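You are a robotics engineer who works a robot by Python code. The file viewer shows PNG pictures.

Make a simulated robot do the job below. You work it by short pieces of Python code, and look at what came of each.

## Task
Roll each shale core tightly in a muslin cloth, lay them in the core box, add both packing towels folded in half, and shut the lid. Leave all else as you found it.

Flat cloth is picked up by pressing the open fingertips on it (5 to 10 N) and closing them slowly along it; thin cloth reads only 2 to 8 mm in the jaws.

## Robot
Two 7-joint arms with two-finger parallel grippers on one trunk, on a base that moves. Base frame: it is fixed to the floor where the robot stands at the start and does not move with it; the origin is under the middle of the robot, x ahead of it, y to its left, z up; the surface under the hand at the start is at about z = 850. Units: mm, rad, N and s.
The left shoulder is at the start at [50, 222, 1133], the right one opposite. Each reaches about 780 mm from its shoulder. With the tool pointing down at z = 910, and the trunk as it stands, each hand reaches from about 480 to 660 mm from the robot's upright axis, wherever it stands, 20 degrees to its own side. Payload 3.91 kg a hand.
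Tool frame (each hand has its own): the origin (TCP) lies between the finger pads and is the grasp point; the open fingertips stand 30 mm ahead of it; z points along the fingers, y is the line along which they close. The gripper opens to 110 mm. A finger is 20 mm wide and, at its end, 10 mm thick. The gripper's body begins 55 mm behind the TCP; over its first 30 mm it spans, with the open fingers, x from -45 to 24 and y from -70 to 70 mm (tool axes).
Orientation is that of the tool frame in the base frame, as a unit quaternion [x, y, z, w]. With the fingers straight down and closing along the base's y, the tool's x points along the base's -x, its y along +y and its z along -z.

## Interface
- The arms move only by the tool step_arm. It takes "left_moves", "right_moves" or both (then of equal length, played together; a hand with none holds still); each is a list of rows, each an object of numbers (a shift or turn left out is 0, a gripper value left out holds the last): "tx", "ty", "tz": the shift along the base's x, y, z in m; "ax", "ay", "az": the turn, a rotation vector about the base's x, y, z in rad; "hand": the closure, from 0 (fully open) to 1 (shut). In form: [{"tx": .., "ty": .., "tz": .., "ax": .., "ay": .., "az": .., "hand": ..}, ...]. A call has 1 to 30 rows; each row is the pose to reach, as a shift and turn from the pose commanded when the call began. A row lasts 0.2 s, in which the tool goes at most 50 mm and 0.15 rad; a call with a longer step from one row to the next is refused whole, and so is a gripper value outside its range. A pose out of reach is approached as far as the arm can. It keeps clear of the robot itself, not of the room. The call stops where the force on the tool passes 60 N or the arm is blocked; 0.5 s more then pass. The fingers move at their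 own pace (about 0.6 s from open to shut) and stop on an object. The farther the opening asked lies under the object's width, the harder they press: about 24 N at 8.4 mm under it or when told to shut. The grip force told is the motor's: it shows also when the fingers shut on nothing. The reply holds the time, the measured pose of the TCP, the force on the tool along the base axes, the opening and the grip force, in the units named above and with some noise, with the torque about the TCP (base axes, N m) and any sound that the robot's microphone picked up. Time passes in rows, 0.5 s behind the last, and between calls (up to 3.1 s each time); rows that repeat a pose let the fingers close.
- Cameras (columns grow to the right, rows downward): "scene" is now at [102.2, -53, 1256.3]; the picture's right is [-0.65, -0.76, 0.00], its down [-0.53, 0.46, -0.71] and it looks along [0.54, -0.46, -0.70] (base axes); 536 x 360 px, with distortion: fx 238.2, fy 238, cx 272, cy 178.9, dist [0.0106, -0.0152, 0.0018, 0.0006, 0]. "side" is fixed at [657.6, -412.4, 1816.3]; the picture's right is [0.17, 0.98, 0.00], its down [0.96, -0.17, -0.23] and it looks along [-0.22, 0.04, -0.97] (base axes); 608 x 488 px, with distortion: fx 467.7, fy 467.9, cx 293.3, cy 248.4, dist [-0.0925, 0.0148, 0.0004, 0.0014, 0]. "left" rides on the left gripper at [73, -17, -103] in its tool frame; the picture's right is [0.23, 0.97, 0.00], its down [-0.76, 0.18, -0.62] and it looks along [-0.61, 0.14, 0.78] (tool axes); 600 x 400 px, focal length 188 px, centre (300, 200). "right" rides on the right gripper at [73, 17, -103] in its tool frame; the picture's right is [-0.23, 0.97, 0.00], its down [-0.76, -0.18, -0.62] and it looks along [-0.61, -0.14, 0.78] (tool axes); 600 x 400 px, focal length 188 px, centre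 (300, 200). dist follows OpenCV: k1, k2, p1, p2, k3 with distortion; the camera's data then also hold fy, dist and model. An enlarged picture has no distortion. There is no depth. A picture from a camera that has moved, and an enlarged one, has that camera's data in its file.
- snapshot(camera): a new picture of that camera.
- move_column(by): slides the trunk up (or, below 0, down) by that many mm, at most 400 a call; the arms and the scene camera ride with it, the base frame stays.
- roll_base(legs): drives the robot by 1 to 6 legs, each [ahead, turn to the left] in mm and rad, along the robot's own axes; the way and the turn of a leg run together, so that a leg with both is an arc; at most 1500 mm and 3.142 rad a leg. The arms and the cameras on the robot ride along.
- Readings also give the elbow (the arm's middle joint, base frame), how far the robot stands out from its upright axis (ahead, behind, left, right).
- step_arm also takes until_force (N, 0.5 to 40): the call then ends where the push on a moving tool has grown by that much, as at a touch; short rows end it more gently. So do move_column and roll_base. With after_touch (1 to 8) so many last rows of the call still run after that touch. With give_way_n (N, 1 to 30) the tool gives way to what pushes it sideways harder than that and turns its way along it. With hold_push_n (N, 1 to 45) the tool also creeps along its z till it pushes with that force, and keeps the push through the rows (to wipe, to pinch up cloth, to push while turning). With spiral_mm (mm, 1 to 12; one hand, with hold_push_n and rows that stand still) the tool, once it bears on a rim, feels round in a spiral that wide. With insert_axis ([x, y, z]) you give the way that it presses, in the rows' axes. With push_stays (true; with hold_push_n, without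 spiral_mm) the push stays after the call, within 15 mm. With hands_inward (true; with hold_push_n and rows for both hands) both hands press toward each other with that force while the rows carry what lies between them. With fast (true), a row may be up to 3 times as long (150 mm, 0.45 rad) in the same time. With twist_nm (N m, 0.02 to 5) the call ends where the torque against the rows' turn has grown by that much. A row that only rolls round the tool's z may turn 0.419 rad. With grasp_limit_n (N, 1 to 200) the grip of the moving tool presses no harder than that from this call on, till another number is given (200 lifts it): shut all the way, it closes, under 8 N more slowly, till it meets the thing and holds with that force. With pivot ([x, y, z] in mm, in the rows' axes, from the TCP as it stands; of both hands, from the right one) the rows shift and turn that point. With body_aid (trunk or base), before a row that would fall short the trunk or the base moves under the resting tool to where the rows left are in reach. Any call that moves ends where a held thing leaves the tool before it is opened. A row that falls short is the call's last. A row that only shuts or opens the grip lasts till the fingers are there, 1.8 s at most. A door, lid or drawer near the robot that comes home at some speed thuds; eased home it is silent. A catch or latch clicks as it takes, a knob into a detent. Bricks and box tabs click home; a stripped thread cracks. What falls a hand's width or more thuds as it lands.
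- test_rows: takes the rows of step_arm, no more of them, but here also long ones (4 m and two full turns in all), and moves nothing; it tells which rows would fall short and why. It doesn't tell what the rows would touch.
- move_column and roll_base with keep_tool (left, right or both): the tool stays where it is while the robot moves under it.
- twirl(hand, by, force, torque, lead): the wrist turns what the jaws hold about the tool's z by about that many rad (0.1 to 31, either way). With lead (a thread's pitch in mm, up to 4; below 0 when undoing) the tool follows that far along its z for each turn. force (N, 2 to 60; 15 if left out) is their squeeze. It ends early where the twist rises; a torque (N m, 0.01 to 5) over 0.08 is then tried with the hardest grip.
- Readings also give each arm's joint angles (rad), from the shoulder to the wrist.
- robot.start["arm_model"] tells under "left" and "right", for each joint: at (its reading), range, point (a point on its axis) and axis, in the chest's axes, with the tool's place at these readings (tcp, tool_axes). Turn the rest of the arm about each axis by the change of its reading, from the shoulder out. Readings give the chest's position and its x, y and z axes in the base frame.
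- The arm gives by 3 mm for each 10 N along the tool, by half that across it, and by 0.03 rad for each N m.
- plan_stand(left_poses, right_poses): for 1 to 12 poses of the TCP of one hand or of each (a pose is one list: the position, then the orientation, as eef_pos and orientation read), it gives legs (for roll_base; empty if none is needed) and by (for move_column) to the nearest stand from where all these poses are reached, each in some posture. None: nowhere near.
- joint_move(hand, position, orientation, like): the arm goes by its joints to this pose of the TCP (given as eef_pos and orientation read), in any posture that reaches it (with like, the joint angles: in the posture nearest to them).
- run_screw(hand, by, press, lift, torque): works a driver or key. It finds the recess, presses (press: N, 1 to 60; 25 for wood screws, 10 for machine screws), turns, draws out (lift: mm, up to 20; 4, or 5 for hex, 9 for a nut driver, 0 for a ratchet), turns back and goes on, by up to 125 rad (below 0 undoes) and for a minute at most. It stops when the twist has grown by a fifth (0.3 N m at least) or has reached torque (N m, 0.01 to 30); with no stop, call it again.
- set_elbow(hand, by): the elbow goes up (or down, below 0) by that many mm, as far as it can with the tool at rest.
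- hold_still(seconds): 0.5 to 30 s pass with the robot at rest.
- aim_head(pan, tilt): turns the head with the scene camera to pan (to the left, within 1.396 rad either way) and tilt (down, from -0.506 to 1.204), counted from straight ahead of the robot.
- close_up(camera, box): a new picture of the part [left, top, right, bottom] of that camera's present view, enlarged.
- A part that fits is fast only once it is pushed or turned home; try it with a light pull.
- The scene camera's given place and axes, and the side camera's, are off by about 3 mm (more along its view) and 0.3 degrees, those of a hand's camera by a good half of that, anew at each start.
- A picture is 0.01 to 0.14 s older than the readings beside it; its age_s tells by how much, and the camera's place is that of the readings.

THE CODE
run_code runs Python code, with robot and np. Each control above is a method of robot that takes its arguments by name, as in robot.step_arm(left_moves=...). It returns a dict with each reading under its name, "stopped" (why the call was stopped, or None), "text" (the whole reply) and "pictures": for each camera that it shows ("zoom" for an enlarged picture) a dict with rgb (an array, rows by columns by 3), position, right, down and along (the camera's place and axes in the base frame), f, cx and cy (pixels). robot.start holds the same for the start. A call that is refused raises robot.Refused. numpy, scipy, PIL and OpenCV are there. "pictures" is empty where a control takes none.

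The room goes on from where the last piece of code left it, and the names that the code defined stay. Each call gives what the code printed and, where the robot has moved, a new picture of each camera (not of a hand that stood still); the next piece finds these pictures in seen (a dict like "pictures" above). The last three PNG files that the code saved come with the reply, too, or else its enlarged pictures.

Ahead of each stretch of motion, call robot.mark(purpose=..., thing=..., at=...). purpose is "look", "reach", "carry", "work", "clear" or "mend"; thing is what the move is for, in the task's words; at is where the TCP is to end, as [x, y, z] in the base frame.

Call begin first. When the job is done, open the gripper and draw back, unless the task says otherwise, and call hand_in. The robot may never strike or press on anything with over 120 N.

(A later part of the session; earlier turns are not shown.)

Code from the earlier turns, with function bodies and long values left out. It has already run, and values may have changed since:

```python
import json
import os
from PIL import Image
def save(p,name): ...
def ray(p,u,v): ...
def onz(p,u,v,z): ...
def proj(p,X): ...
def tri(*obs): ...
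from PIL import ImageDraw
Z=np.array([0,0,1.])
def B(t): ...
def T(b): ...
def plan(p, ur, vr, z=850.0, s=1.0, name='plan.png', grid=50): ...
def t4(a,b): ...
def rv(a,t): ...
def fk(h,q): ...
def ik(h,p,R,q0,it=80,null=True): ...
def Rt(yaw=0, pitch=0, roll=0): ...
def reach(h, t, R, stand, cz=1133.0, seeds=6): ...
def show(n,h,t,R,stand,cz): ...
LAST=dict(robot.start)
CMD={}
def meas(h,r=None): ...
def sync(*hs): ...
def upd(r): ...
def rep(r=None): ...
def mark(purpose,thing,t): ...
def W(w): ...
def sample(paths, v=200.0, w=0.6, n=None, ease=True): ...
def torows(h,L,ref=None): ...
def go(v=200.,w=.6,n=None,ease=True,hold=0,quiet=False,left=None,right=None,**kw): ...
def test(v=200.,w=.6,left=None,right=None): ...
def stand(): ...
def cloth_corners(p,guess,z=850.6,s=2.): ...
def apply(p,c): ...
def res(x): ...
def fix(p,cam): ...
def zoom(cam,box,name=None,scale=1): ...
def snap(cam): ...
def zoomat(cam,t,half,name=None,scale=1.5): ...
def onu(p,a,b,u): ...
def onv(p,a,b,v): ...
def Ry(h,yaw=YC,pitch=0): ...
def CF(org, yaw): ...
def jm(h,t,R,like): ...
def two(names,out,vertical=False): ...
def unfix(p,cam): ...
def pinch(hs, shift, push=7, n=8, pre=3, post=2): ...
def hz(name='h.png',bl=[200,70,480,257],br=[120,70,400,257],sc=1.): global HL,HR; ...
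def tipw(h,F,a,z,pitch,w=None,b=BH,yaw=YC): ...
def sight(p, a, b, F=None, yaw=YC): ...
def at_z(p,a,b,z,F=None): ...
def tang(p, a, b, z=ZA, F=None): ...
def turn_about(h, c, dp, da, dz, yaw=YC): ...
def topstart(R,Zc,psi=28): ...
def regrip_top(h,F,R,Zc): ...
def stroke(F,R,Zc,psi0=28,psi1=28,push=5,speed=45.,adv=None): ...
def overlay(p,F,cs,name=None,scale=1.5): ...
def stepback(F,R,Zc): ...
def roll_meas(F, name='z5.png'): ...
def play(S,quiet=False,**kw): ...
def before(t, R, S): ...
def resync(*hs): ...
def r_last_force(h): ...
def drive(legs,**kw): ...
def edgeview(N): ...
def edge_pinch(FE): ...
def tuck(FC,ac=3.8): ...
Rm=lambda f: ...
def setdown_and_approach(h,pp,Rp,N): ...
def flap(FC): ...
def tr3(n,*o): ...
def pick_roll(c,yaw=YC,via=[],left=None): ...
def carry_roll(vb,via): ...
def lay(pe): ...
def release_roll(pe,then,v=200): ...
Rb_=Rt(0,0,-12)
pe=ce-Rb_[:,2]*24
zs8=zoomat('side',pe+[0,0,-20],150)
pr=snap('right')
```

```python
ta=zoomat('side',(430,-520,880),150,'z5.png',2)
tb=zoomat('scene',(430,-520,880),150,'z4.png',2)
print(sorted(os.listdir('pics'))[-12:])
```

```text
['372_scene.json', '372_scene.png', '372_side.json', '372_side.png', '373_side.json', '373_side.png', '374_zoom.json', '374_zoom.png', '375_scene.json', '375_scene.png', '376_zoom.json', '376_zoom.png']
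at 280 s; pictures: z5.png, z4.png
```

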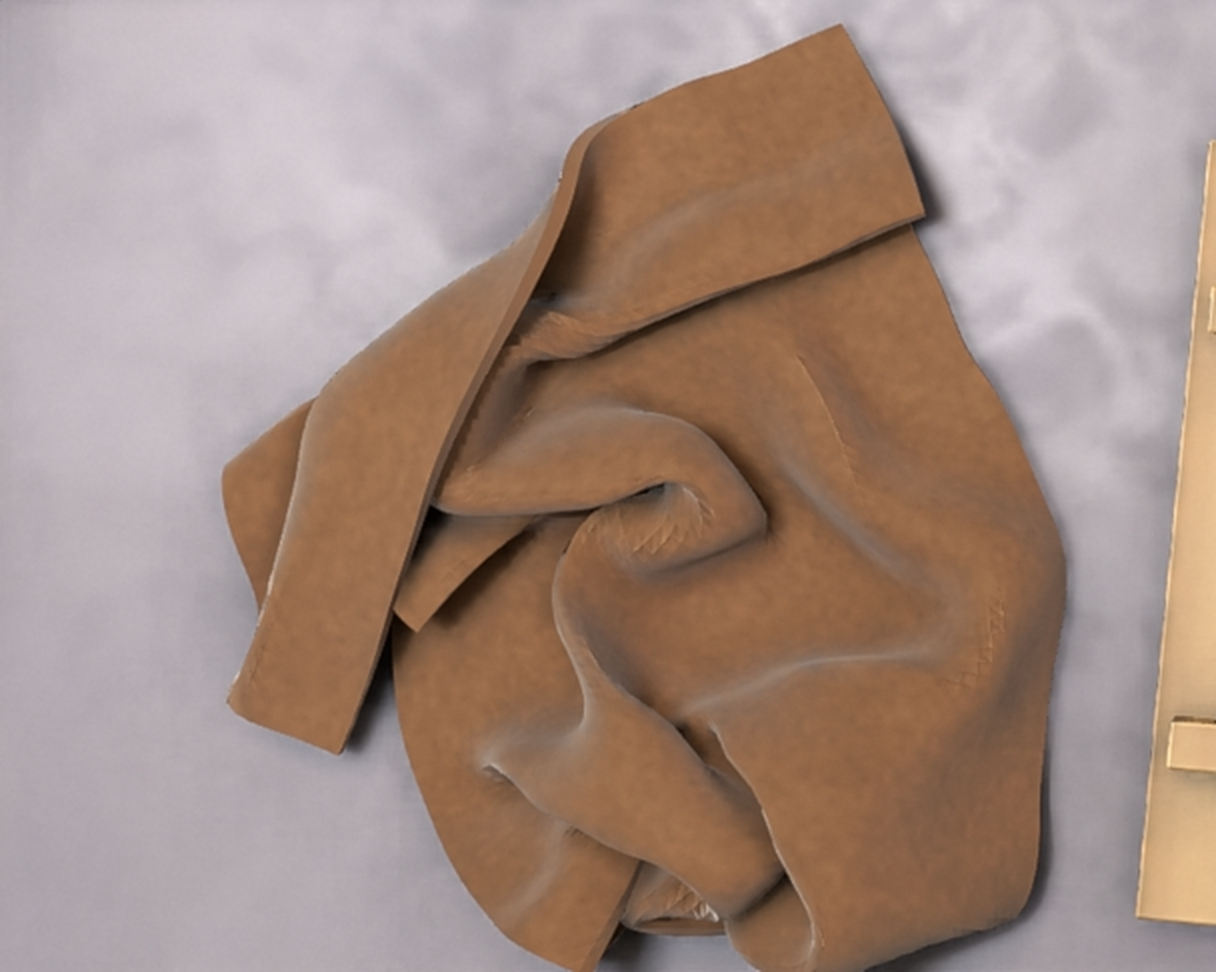

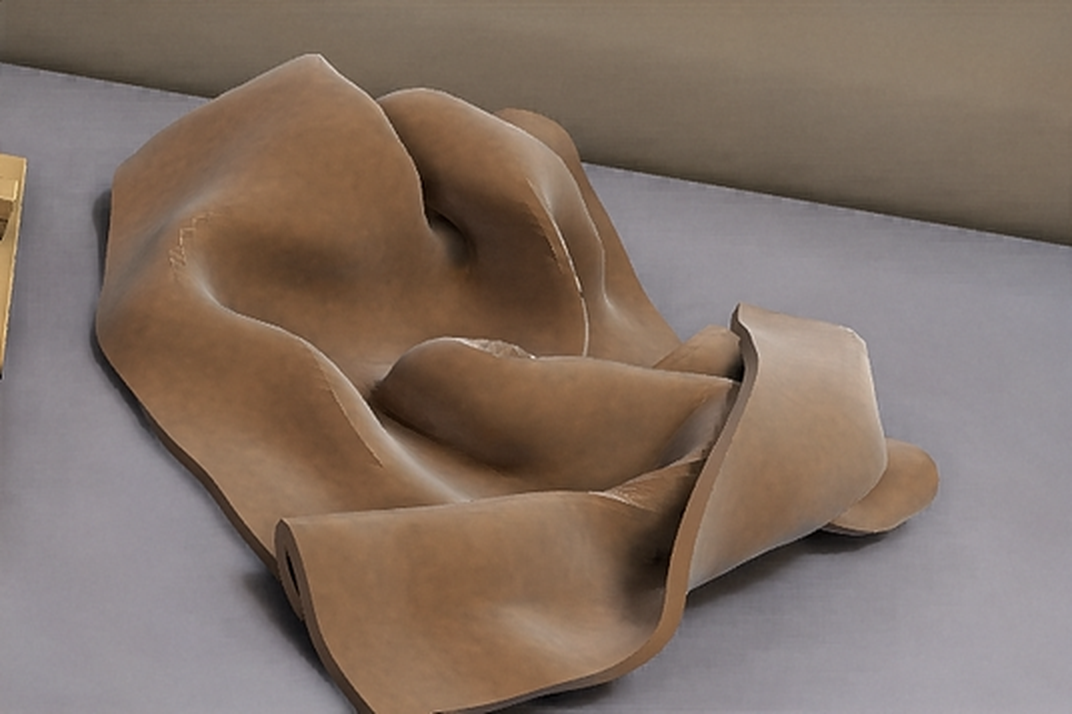

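```python
def loadpic(n):
    d=json.load(open(f'pics/{n}.json'));d={k:(np.array(v) if isinstance(v,list) else v) for k,v in d.items()};d['rgb']=np.asarray(Image.open(f'pics/{n}.png').convert('RGB'));return d
tr3('K3',(ta,343/2,753/2),(tb,738/2,306/2))
tr3('strip far fold',(ta,230/2,700/2),(tb,852/2,330/2))
tr3('Z fold top',(ta,922/2,216/2),(tb,283/2,520/2))
tr3('heap top',(ta,815/2,935/2),(tb,318/2,55/2))
print('K1',T(onz(ta,840/2,25/2,855)))
# short edge: match along epipolar lines
ea=np.array([(840,27),(740,66),(640,104),(590,128),(570,165),(560,215),(520,300),(480,375),(440,460),(410,560),(380,660),(343,753)])/2
eb=np.array([(400,712),(520,695),(610,678),(655,645),(678,600),(682,555),(700,500),(725,440),(745,390),(750,360),(738,330),(738,306)])/2
ebd=np.concatenate([np.linspace(eb[i],eb[i+1],20) for i in range(len(eb)-1)])
for a in ea:
    c=[tri((ta,*a),(tb,*b)) for b in ebd];k=int(np.argmin([x[1][0] for x in c]));print(a*2,T(c[k][0]).round(0),c[k][1])
fs=sorted(os.listdir('pics'),key=lambda s:int(s.split('_')[0]));print([f[:-4] for f in fs if f.endswith('png') and ('left' in f or 'right' in f)][-70:])
```

```text
K3 [ 504.2 -589.   863.5] [2.3, 2.3]
strip far fold [ 493.5 -616.9  869.3] [0.6, 0.6]
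Z fold top [ 355.6 -454.1  868.6] [1.9, 1.9]
heap top [ 531.7 -454.4  906.4] [0.3, 0.3]
K1 [ 306.33 -482.07  855.  ]
[840.  27.] [ 306. -485.  856.] [3.2, 3.2]
[740.  66.] [ 320. -509.  853.] [0.2, 0.2]
[640. 104.] [ 332. -534.  855.] [0.2, 0.2]
[590. 128.] [ 340. -545.  860.] [0.0, 0.0]
[570. 165.] [ 350. -551.  853.] [0.0, 0.0]
[560. 215.] [ 366. -532.  942.] [0.0, 0.0]
[520. 300.] [ 387. -569.  812.] [0.1, 0.1]
[480. 375.] [ 408. -581.  795.] [0.0, 0.0]
[440. 460.] [ 433. -595.  773.] [0.0, 0.0]
[410. 560.] [ 464. -608.  739.] [0.0, 0.0]
[380. 660.] [ 496. -621.  707.] [0.2, 0.2]
[343. 753.] [ 527. -636.  678.] [0.0, 0.0]
['128_right', '128_left', '131_left', '132_right', '132_left', '140_left', '140_right', '148_left', '148_right', '153_right', '153_left', '163_right', '163_left', '171_left', '171_right', '179_right', '179_left', '187_left', '187_right', '190_left', '191_right', '197_left', '197_right', '209_right', '209_left', '218_left', '218_right', '226_right', '226_left', '229_right', '232_right', '232_left', '241_right', '241_left', '249_left', '249_right', '254_left', '254_right', '262_left', '262_right', '269_right', '269_left', '275_right', '275_left', '285_left', '285_right', '292_right', '292_left', '301_right', '301_left', '312_left', '312_right', '319_left', '319_right', '325_left', '325_right', '333_left', '333_right', '341_left', '341_right', '342_right', '349_left', '349_right', '359_right', '359_left', '366_left', '366_right', '369_right', '372_left', '372_right']
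at 280 s; pictures: none, as the robot has not moved
```

```python
ims=[];PP={}
for n in ['301_left','312_left','319_left','312_right','319_right','325_right']:
    p=fix(loadpic(n),n.split('_')[1]);PP[n]=p
    c=proj(p,B((440,-570,875)))[0];x0,y0=int(c[0]-60),int(c[1]-55)
    im=Image.fromarray(p['rgb']).crop((x0,y0,x0+120,y0+110)).resize((480,440),Image.BICUBIC);d=ImageDraw.Draw(im);d.text((3,3),f'{n} {x0} {y0}',fill=(255,0,0))
    for z,col in((863,(255,0,0)),(883,(0,255,0))):
        q=(proj(p,onz(ta,343/2,753/2,z))[0]-[x0,y0]+.5)*4;d.ellipse([q[0]-2,q[1]-2,q[0]+2,q[1]+2],fill=col)
    ims.append(im);print(n,T(p['position']).round(0))
two(ims[:3],'a.png');two(ims[3:],'b.png');two(['a.png','b.png'],'o.png',True);os.remove('a.png');os.remove('b.png')
```

```text
301_left [ 279. -435. 1048.]
312_left [ 145. -184. 1104.]
319_left [ 145. -184. 1104.]
312_right [ 256. -642. 1071.]
319_right [ 132. -842. 1044.]
325_right [ 132. -801. 1010.]
at 280 s; pictures: o.png
```

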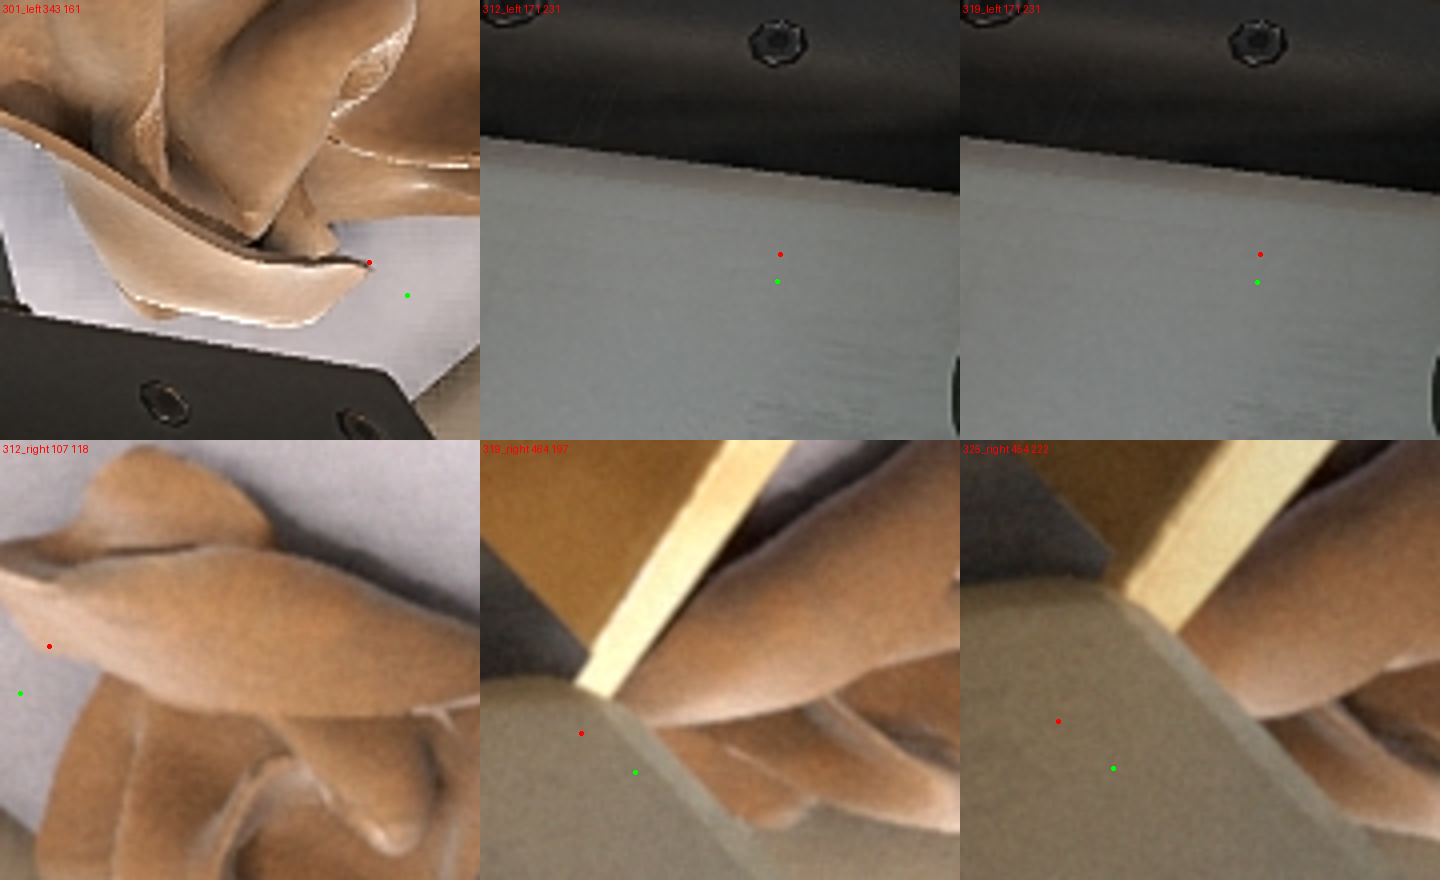

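```python
pl=PP['301_left']
el=np.array([(-80,40),(-40,90),(0,118),(50,143),(100,175),(170,215),(220,240),(260,255),(330,262),(368,265)])/4+[343,161]-.5
eld=np.concatenate([np.linspace(el[i],el[i+1],20) for i in range(len(el)-1)])
for a in ea[3:]:
    c=[tri((ta,*a),(pl,*b)) for b in eld];k=int(np.argmin([x[1][0] for x in c]));print(a*2,T(c[k][0]).round(0),c[k][1])
tr3('fold corner',(ta,230/2,700/2),(pl,310/4+343-.5,324/4+161-.5))
plan(ta,(280,580),(-660,-380),z=865,s=3.2,name='p1.png',grid=20);
```

```text
[590. 128.] [ 341. -542.  873.] [0.0, 0.0]
[570. 165.] [ 351. -546.  876.] [0.1, 0.1]
[560. 215.] [ 365. -544.  890.] [0.1, 0.1]
[520. 300.] [ 387. -549.  898.] [0.0, 0.0]
[480. 375.] [ 407. -557.  895.] [0.1, 0.1]
[440. 460.] [ 429. -565.  892.] [0.0, 0.0]
[410. 560.] [ 454. -571.  886.] [0.2, 0.2]
[380. 660.] [ 480. -577.  877.] [0.1, 0.1]
[343. 753.] [ 505. -587.  863.] [0.4, 0.4]
fold corner [ 494.2 -614.7  871. ] [1.3, 1.3]
at 280 s; pictures: p1.png
```

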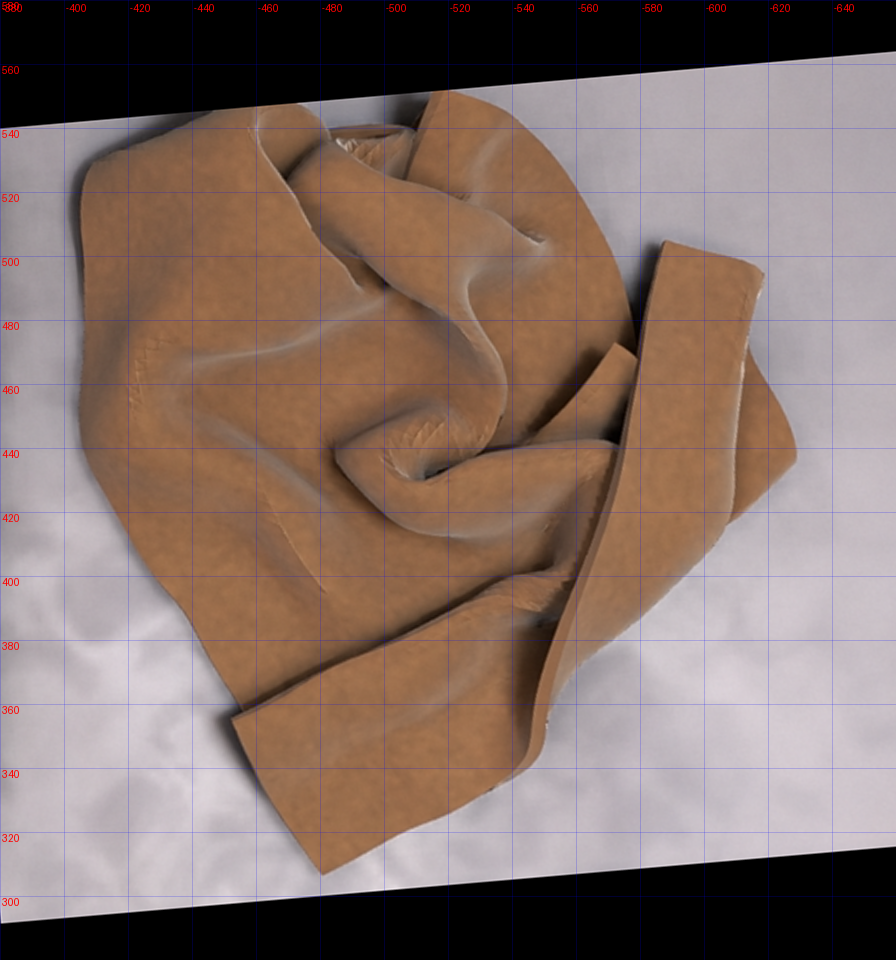

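```python
def sim(h,wps,S=None,cz=None,q0=None,name=''):
    S=S or stand();cz=cz or LAST['chest position'][2];q=np.array(LAST[h+'_joint angles'] if q0 is None else q0,float);Rz=rv([0,0,1],np.radians(S[2]))
    for t,R in wps:
        p=Rz.T@(np.array(t,float)-[S[0],S[1],cz])
        q,ep,er,mg,el=ik(h,p,Rz.T@R,q)
        print(f'{name}{h:6s}',np.round(t).astype(int),f'e{ep:4.0f} {er:.2f} m{mg:.2f} q',q.round(2),'elbow',(Rz@el+[S[0],S[1],cz]).round(0))
    return q
def Rxz(zdir,xdir):
    z=np.array(zdir,float);z/=np.linalg.norm(z);x=np.array(xdir,float);x-=z*(x@z);x/=np.linalg.norm(x);return np.stack([x,np.cross(z,x),z],1)
e3=np.array([.95,-.31,0]);e3/=np.linalg.norm(e3)
def RK3(p): return Rxz(e3*np.sin(np.radians(p))-Z*np.cos(np.radians(p)),e3+Z)
S=(stand()[0],stand()[1],-8)
tip=np.array([497,-598,864.])
qm=[1.5,.6,-1.6,1.4,1.5,-1.5,0]
for p in(35,42,50):
    q=sim('right',[((300,-750,1020),Ry('right',20,20)),(tip-RK3(p)[:,2]*90,RK3(p)),(tip-RK3(p)[:,2]*30,RK3(p))],S,q0=qm)
sim('right',[((420,-670,960),Ry('right',30,25)),((400,-670,1100),Ry('right',0,45)),((380,-670,1330),Ry('right',0,70)),((480,-670,1300),Ry('right',0,70)),((250,-670,1050),Ry('right',0,35)),((60,-670,890),Ry('right',0,0))],S,q0=q)
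sim('left',[((322,-490,884),Ry('left',27)),((380,-440,1100),Ry('left',0,45)),((380,-440,1330),Ry('left',0,70)),((480,-440,1300),Ry('left',0,70)),((250,-440,1050),Ry('left',0,35)),((60,-440,890),Ry('left',0,0))],S,q0=qm);
```

```text
right  [ 300 -750 1020] e   0 0.00 m0.58 q [ 1.6   0.95 -1.39  1.36  1.57 -1.43 -1.66] elbow [ -38. -826. 1140.]
right  [ 448 -582  938] e   0 0.00 m0.69 q [ 1.48  0.28 -1.53  0.95  1.   -1.15 -2.18] elbow [  86. -675. 1105.]
right  [ 481 -593  889] e   0 0.00 m0.48 q [ 1.39  0.09 -1.46  0.51  1.   -0.97 -2.4 ] elbow [  97. -619. 1080.]
right  [ 300 -750 1020] e   0 0.00 m0.58 q [ 1.6   0.95 -1.39  1.36  1.57 -1.43 -1.66] elbow [ -38. -826. 1140.]
right  [ 440 -579  931] e   0 0.00 m0.76 q [ 1.43  0.35 -1.53  1.13  0.81 -1.12 -2.02] elbow [  76. -694. 1092.]
right  [ 478 -592  886] e   0 0.00 m0.60 q [ 1.36  0.19 -1.5   0.75  0.82 -0.93 -2.18] elbow [  89. -649. 1070.]
right  [ 300 -750 1020] e   0 0.00 m0.58 q [ 1.6   0.95 -1.39  1.36  1.57 -1.43 -1.66] elbow [ -38. -826. 1140.]
right  [ 431 -577  922] e   0 0.00 m0.80 q [ 1.35  0.4  -1.5   1.27  0.56 -1.12 -1.87] elbow [  66. -707. 1071.]
right  [ 475 -591  883] e   0 0.00 m0.66 q [ 1.3   0.26 -1.48  0.9   0.56 -0.91 -1.98] elbow [  79. -666. 1053.]
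right  [ 420 -670  960] e   0 0.00 m0.70 q [ 1.44  0.45 -1.17  0.73  1.42 -1.3  -2.01] elbow [  64. -720. 1101.]
right  [ 400 -670 1100] e   0 0.00 m0.80 q [ 1.59  0.71 -1.24  1.36  1.14 -1.21 -1.06] elbow [  17. -783. 1141.]
right  [ 380 -670 1330] e   0 0.00 m0.83 q [ 1.88  0.69 -1.11  1.33  1.07 -1.17 -1.08] elbow [   7. -778. 1211.]
right  [ 480 -670 1300] e   0 0.00 m0.75 q [ 1.81  0.39 -1.04  0.79  1.01 -0.97 -1.34] elbow [  62. -706. 1209.]
right  [ 250 -670 1050] e   0 0.00 m0.54 q [ 1.59  1.1  -1.34  1.97  1.27 -1.34 -0.82] elbow [ -77. -846. 1139.]
right  [  60 -670  890] e   0 0.00 m0.21 q [ 1.23  1.34 -1.41  2.3   1.4  -1.5  -0.75] elbow [-151. -866. 1105.]
left   [ 322 -490  884] e   0 0.00 m0.08 q [ 1.43 -0.32 -1.44  0.43  1.36 -1.52 -0.21] elbow [ 125. -280. 1093.]
left   [ 380 -440 1100] e   0 0.00 m0.48 q [ 1.84  0.08 -1.6   1.25  1.06 -1.45 -0.23] elbow [ 155. -167. 1208.]
left   [ 380 -440 1330] e   0 0.00 m0.40 q [ 2.13  0.   -1.47  1.06  0.88 -1.46 -0.41] elbow [ 115. -185. 1290.]
left   [ 480 -440 1300] e   0 0.00 m0.17 q [ 1.97 -0.23 -1.31  0.43  0.69 -1.14 -0.7 ] elbow [ 115. -254. 1247.]
left   [ 250 -440 1050] e   0 0.00 m0.52 q [ 1.97  0.12 -1.74  1.69  1.34 -1.49  0.15] elbow [ 144. -154. 1243.]
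left   [  60 -440  890] e   0 0.00 m0.46 q [ 1.58  0.06 -1.75  1.93  1.51 -1.41  0.44] elbow [ 164. -175. 1129.]
at 280 s; pictures: none, as the robot has not moved
```

```python
mark('reach','brown packing towel',(480,-592,888))
drive([[18,np.radians(-10-stand()[2])]],keep_tool='right')
R3=RK3(38);tip3=np.array([497,-598,864.5])
PR=[((250,-760,1040),Rt(75,8),51),((380,-610,990),Rxz([.5,-.1,-.85],[.9,-.6,.3]),52),(tip3-R3[:,2]*30+[-12,4,42],R3,54)]
PL=[(None,None),((205,-260,985),Ry('left',30),40),((240,-360,965),Ry('left',27),46)]
r=test(right=PR,left=PL);assert 'every row' in r['text'],r['text']
go(right=PR,left=PL);
pr=zoom('right',[150,40,450,240],'z4.png',1.8)
```

```text
t 284.7 stopped: None
 left  p [ 206.7 -164.5 1000.3] z [ 0.  0. -1.] x [-0.8  0.6 -0. ] F [-1.4  0.5 -1.5] w 33.3 g 0.0 q [ 1.74  1.11 -1.55  2.14  1.73 -1.68  0.57]
 right p [ 200.1 -927.8 1055.6] z [-0.   -0.14 -0.99] x [-1.    0.01  0.  ] F [-0.9 -0.2  0.3] w 50.7 g 0.1 q [ 1.47  0.99 -0.94  1.09  1.1  -1.99 -0.24]
 base [-191.9 -336.6] -10.5 chest z 1130.0
27 rows: every row is in reach
t 290.6 stopped: None
 left  p [ 239.9 -361.   964.6] z [-0.  0. -1.] x [-0.46  0.89  0.  ] F [-0.8 -0.3  1.3] w 45.4 g 0.0 q [ 1.65  0.43 -1.58  1.71  1.64 -1.59  0.37]
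 right p [ 467.1 -587.7  930.1] z [ 0.59 -0.19 -0.79] x [ 0.75 -0.24  0.62] F [-1.1  0.3 -1.5] w 53.8 g 0.2 q [ 1.41  0.24 -1.42  0.92  0.87 -1.13 -2.22]
 base [-191.9 -336.6] -10.5 chest z 1129.1
 > left joints allow a turn about the tool's z of: [3.316, -2.618]
 > right joints allow a turn about the tool's z of: [5.934, -0.873]
at 291 s; pictures: scene, right, left, side, z4.png
```

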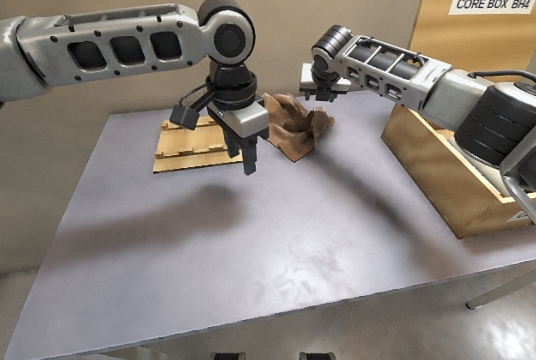

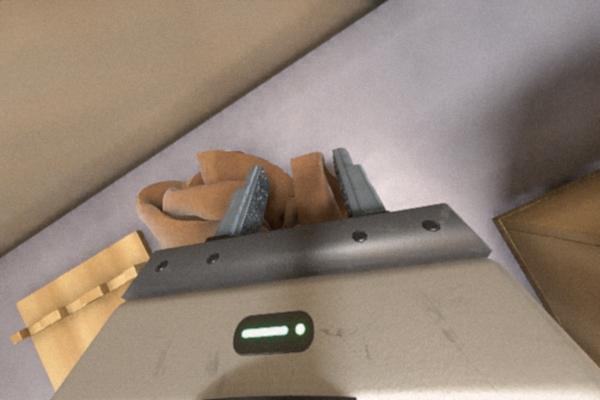

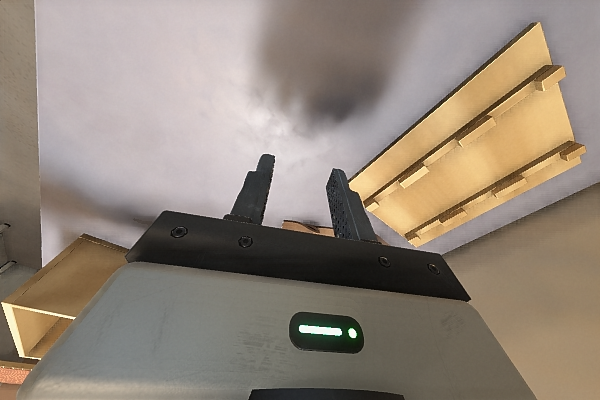

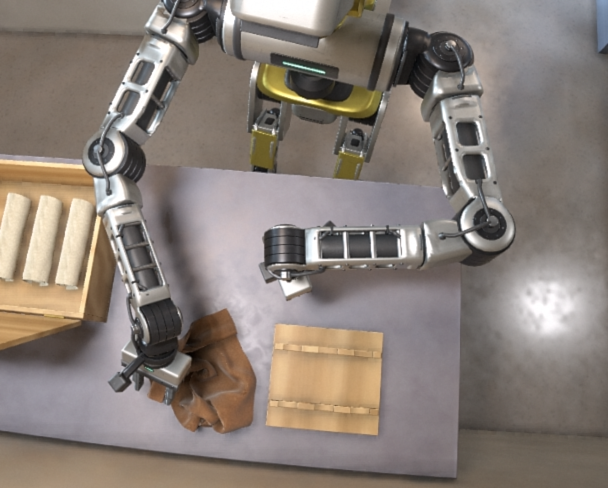

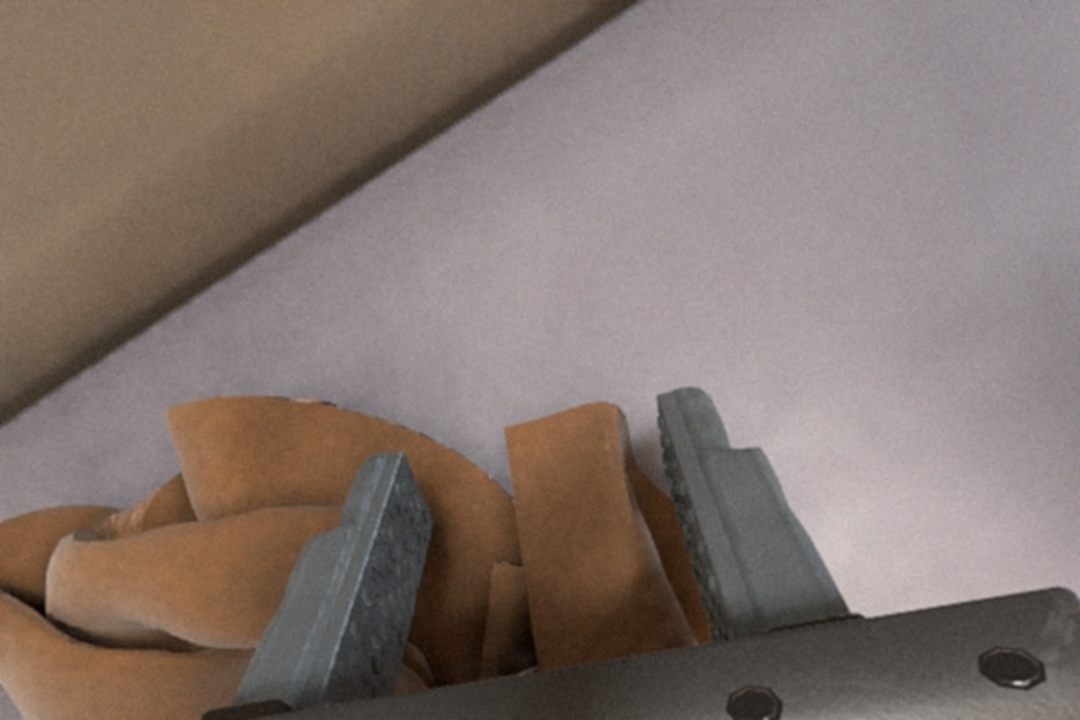

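```python
tr3('K3',(ta,343/2,753/2),(pr,505/1.8,428/1.8))
tr3('fold',(ta,230/2,700/2),(pr,622/1.8,407/1.8))
resync()
tip3=np.array([495.5,-597.5,864.5])
go(right=[(tip3-R3[:,2]*30,R3,46)],v=60)
zoom('right',[200,90,400,223],'z5.png',1.2)
go(right=[(None,None,0)],n=6,ease=False,hold=2)
pr=zoom('right',[200,90,400,223],'z4.png',1.2)
```

```text
K3 [ 504.1 -585.   870.4] [0.2, 0.2]
fold [ 493.3 -615.9  870. ] [0.3, 0.3]
t 292.3 stopped: None
 left  p [ 239.9 -360.5  964.7] z [ 0.  0. -1.] x [-0.46  0.89 -0.  ] F [-0.7 -0.2  1.4] w 45.4 g 0.0 q [ 1.65  0.43 -1.58  1.71  1.64 -1.58  0.37]
 right p [ 477.9 -591.8  888.1] z [ 0.59 -0.19 -0.79] x [ 0.75 -0.24  0.62] F [ 0.5 -0.7 -0.2] w 44.8 g 0.1 q [ 1.35  0.18 -1.43  0.77  0.85 -1.01 -2.25]
 base [-191.9 -336.6] -10.5 chest z 1129.1
 > right joints allow a turn about the tool's z of: [5.76, -0.873]
t 295.3 stopped: None
 left  p [ 239.9 -360.5  964.7] z [ 0.  0. -1.] x [-0.46  0.89 -0.  ] F [-0.6 -0.3  1.4] w 45.4 g 0.0 q [ 1.65  0.43 -1.58  1.71  1.64 -1.58  0.37]
 right p [ 477.9 -591.9  888.3] z [ 0.59 -0.19 -0.79] x [ 0.75 -0.24  0.62] F [ 0.6 -0.6 -0.2] w 5.6 g 20.4 q [ 1.35  0.17 -1.43  0.77  0.85 -1.01 -2.25]
 base [-191.9 -336.6] -10.5 chest z 1129.1
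 > left_mean force: [-0.65, -0.05, 1.38]
 > right_mean force: [0.44, -0.76, -0.18]
 > right joints allow a turn about the tool's z of: [5.76, -0.873]
at 295 s; pictures: scene, right, side, z5.png, z4.png
```

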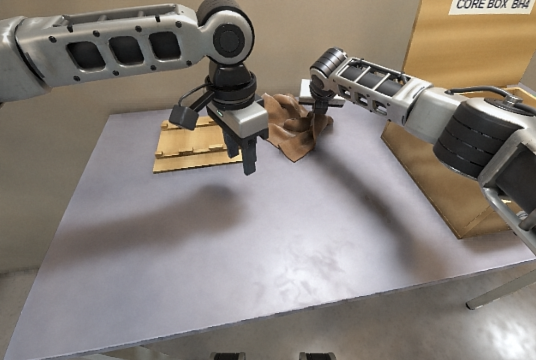

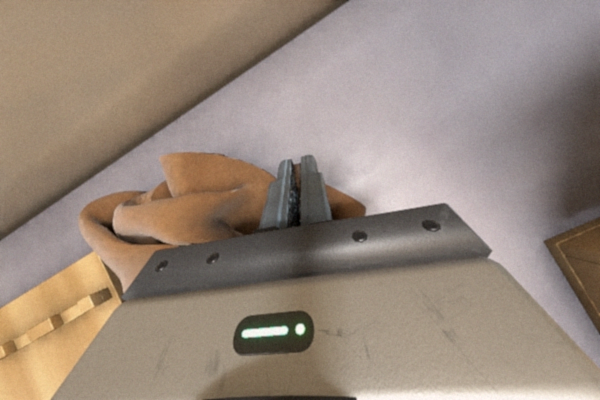

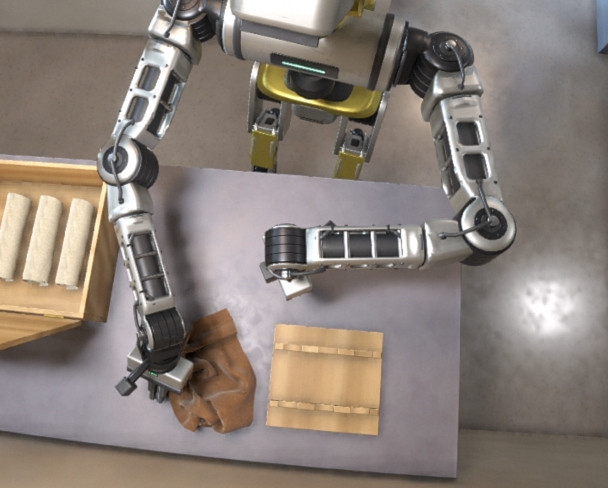

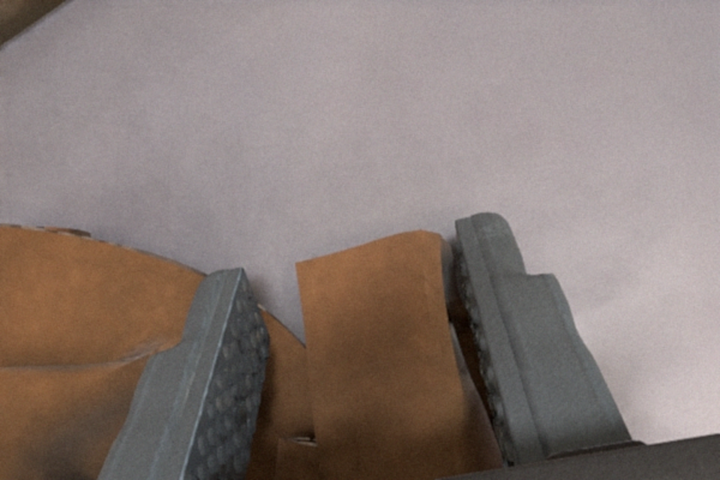

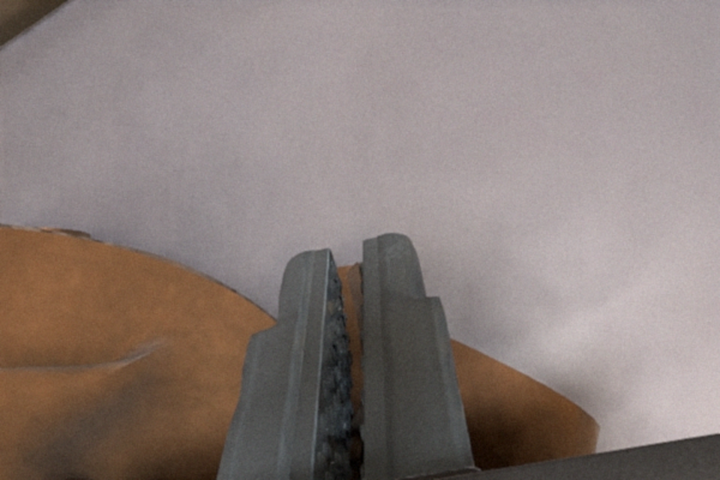

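```python
def tp(tip,R,w=None): return (np.array(tip,float)-30*R[:,2],R,w)
Rz_=lambda d: rv([0,0,1],np.radians(d))
mark('work','spread the brown packing towel',(370,-668,960))
PR=[tp((485,-603,900),R3),tp((440,-645,930),Rz_(-10)@RK3(34)),tp((385,-680,935),Rz_(-25)@RK3(30))]
r=test(right=PR);assert 'every row' in r['text'],r['text']
go(right=PR,v=110);
ta=zoomat('side',(400,-550,880),190,'z5.png',1.6)
tb=zoomat('scene',(400,-550,880),190,'z4.png',1.8)
```

```text
7 rows: every row is in reach
t 297.7 stopped: None
 left  p [ 239.9 -360.4  964.7] z [ 0.  0. -1.] x [-0.46  0.89 -0.  ] F [-0.7  0.3  0.9] w 45.4 g 0.2 q [ 1.64  0.43 -1.58  1.71  1.64 -1.58  0.37]
 right p [ 374.2 -670.2  961.2] z [ 0.37 -0.34 -0.87] x [ 0.63 -0.59  0.5 ] F [-0.8 -0.2 -2.1] w 5.6 g 20.6 q [ 1.44  0.53 -1.38  1.3   0.93 -1.53 -1.83]
 base [-191.9 -336.6] -10.5 chest z 1130.6
 > right joints allow a turn about the tool's z of: [5.76, -1.222]
at 298 s; pictures: scene, right, side, z5.png, z4.png
```

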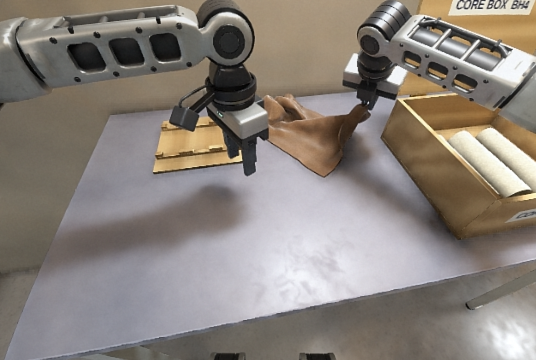

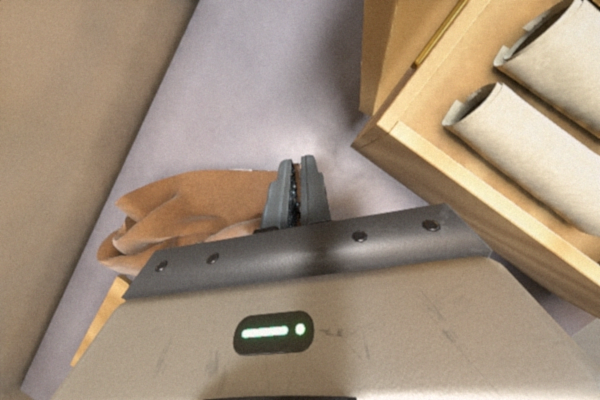

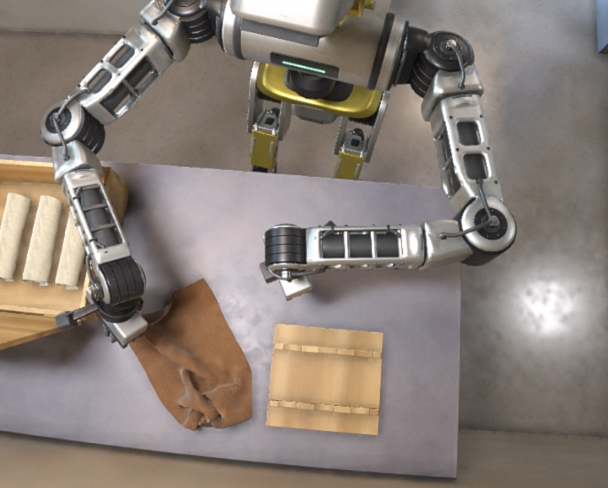

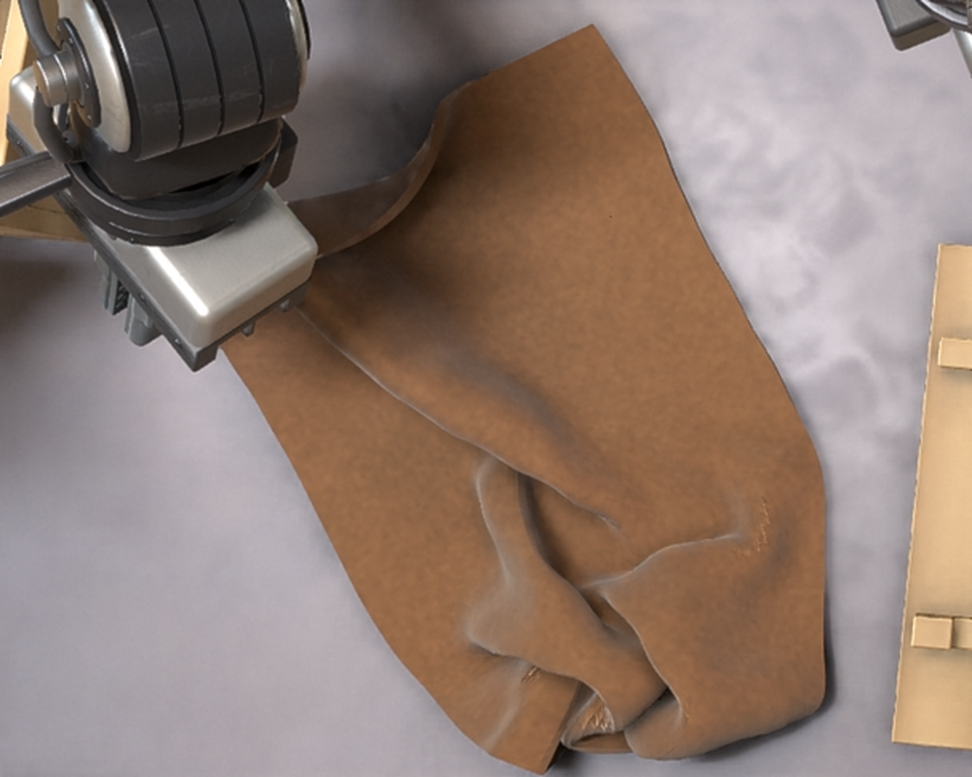

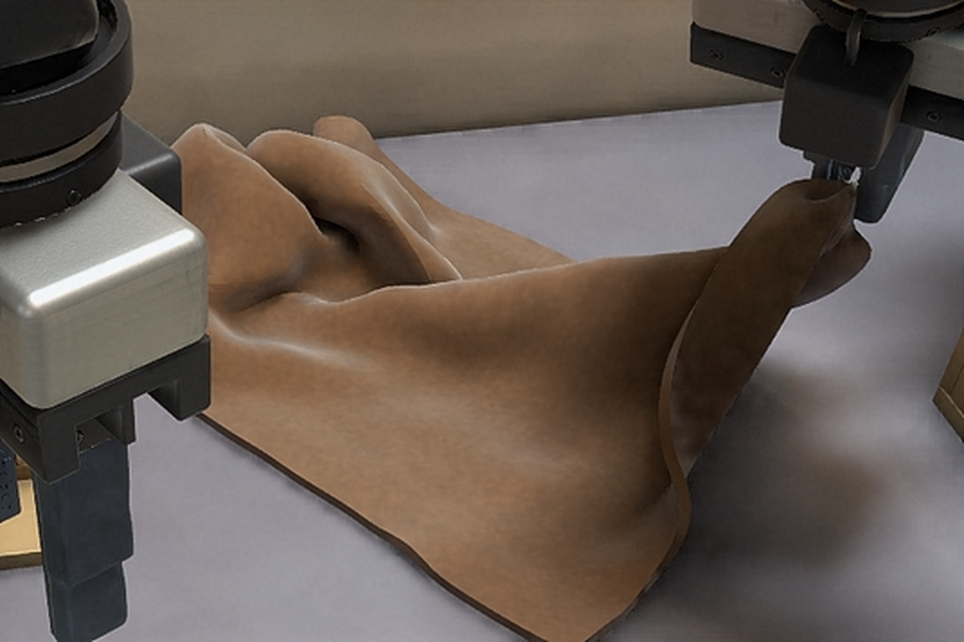

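```python
g=lambda a,b,z=854: T(onz(ta,a/1.6,b/1.6,z))
K1=g(592,25);kl=g(655,118);ks=g(490,74);print(K1,kl,ks,g(445,100))
print(T(onz(tb,545/1.8,640/1.8,852)),T(onz(tb,420/1.8,552/1.8,854)))
dl=(kl-K1)/np.linalg.norm(kl-K1);ds=(ks-K1)/np.linalg.norm(ks-K1);print(dl,ds)
yawK=np.degrees(np.arctan2(ds[0],-ds[1]));print('yaw',yawK)
nl=Rz_(yawK)@np.array([1.,0,0])
WT=40.
pK=K1+ds*20+nl*(6+WT/2);pK[2]=884;print(pK)
RK=Ry('left',yawK)
sim('left',[(pK+[0,0,40],RK),(pK,RK)]);
r=test(left=[(pK+[-10,15,40],RK,WT),(pK,RK,WT)])
```

```text
[ 248.1  -537.36  854.  ] [ 285.85 -505.2   854.  ] [ 273.06 -578.39  854.  ] [ 285.87 -596.1   854.  ]
[ 255.96 -532.51  852.  ] [ 304.33 -500.16  854.  ]
[0.76 0.65 0.  ] [ 0.52 -0.85  0.  ]
yaw 31.312949839589574
[ 280.71 -540.93  884.  ]
left   [ 281 -541  924] e   0 0.00 m0.10 q [ 1.52 -0.3  -1.54  0.7   1.51 -1.56  0.15] elbow [ 152. -282. 1118.]
left   [ 281 -541  884] e   0 0.00 m0.09 q [ 1.43 -0.31 -1.53  0.66  1.42 -1.52  0.13] elbow [ 148. -285. 1092.]
8 rows: every row is in reach
at 298 s; pictures: scene, side
```

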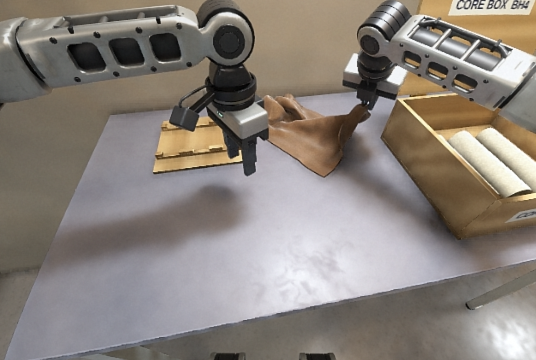

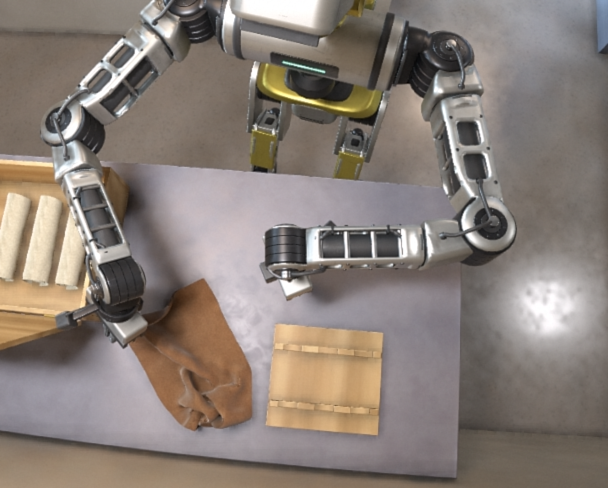

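```python
RK=Rz_(yawK)@Rt(-90,0,-17)
tK=K1+ds*22+nl*(7+WT/2);tK[2]=857
mark('reach','corner of the brown packing towel',tK+[0,0,29])
PL=[tp(tK+[-12,40,45],Rz_(yawK)@Rt(-90,0,-14),WT),tp(tK+[0,0,12],RK,WT)]
r=test(left=PL);assert 'every row' in r['text'],r['text']
go(left=PL,v=[160,100]);
pl=zoom('left',[200,50,440,210]);im=plan(pl,(220,340),(-610,-480),z=854,s=6,name=None,grid=10)
d=ImageDraw.Draw(im)
for sg in(-1,1):
    pts=[tK+nl*sg*(WT/2+a)+ds*b for a,b in[(0,-10),(10,-10),(10,10),(0,10),(0,-10)]];d.line([((-480-p[1])*6,(340-p[0])*6) for p in pts],fill=(255,255,0))
im.save('p1.png')
```

```text
7 rows: every row is in reach
t 300.1 stopped: None
 left  p [ 278.2 -534.2  898.3] z [ 0.15 -0.25 -0.96] x [-0.49  0.82 -0.29] F [-2.   1.  -0.1] w 41.2 g 0.0 q [ 1.48 -0.01 -1.61  1.21  1.39 -1.23  0.4 ]
 right p [ 374.2 -670.3  961.2] z [ 0.37 -0.34 -0.87] x [ 0.63 -0.59  0.5 ] F [-0.1 -1.4 -1.2] w 5.6 g 20.7 q [ 1.45  0.53 -1.38  1.31  0.93 -1.53 -1.83]
 base [-191.9 -336.6] -10.5 chest z 1129.4
 > left joints allow a turn about the tool's z of: [3.316, -2.618]
at 300 s; pictures: scene, left, side, p1.png
```

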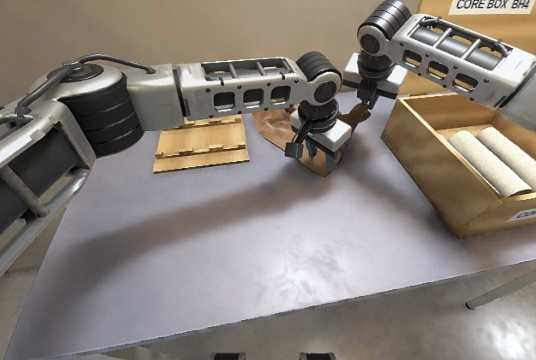

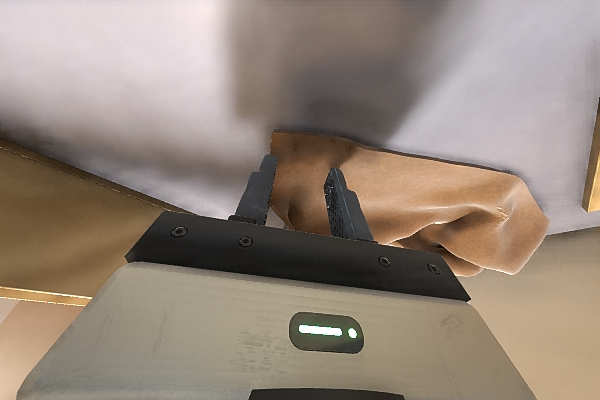

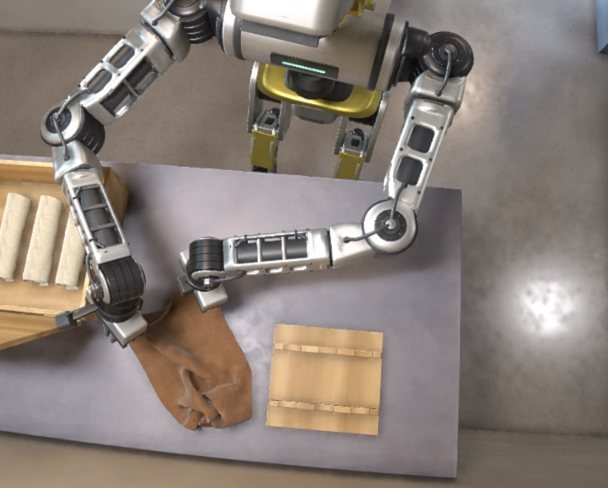

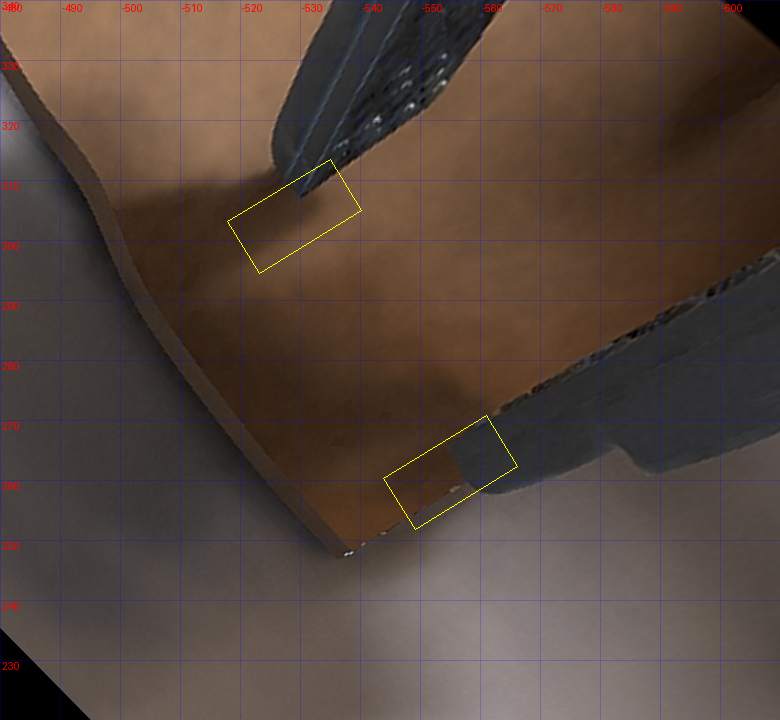

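```python
resync('left')
mark('work','pinch up the corner of the brown packing towel',tK+[0,0,29])
go(left=[tp(tK+[0,0,-1],RK)],n=4)
pinch(['left'],{'left':nl*14},pre=3,post=2,n=8)
zoom('left',[220,100,400,220],'z4.png',1.3);
```

```text
t 301.6 stopped: None
 left  p [ 278.  -534.5  884.9] z [ 0.16 -0.25 -0.95] x [-0.5   0.81 -0.3 ] F [-2.8 -0.3  3. ] w 40.3 g 0.1 q [ 1.46 -0.01 -1.62  1.21  1.36 -1.2   0.42]
 right p [ 374.2 -670.2  961.3] z [ 0.37 -0.34 -0.87] x [ 0.63 -0.59  0.5 ] F [-0.1 -1.2 -1.2] w 5.6 g 20.8 q [ 1.45  0.53 -1.38  1.31  0.93 -1.53 -1.83]
 base [-191.9 -336.6] -10.5 chest z 1129.4
 > left joints allow a turn about the tool's z of: [3.316, -2.618]
t 304.3 stopped: None
 left  p [ 289.3 -529.1  883.9] z [ 0.16 -0.26 -0.95] x [-0.5   0.81 -0.3 ] F [-4.  -1.5  7.9] w 6.4 g 5.5 q [ 1.45  0.   -1.61  1.18  1.36 -1.19  0.37]
 right p [ 374.  -670.1  961.7] z [ 0.37 -0.34 -0.87] x [ 0.63 -0.6   0.5 ] F [-0.9 -0.6 -1.5] w 5.6 g 20.5 q [ 1.45  0.52 -1.38  1.3   0.93 -1.54 -1.83]
 base [-191.9 -336.6] -10.5 chest z 1129.4
 > left_mean force: [-4.1, -0.51, 7.29]
 > right_mean force: [-0.91, -0.31, -1.55]
 > left joints allow a turn about the tool's z of: [3.316, -2.967]
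at 304 s; pictures: scene, left, side, z4.png
```

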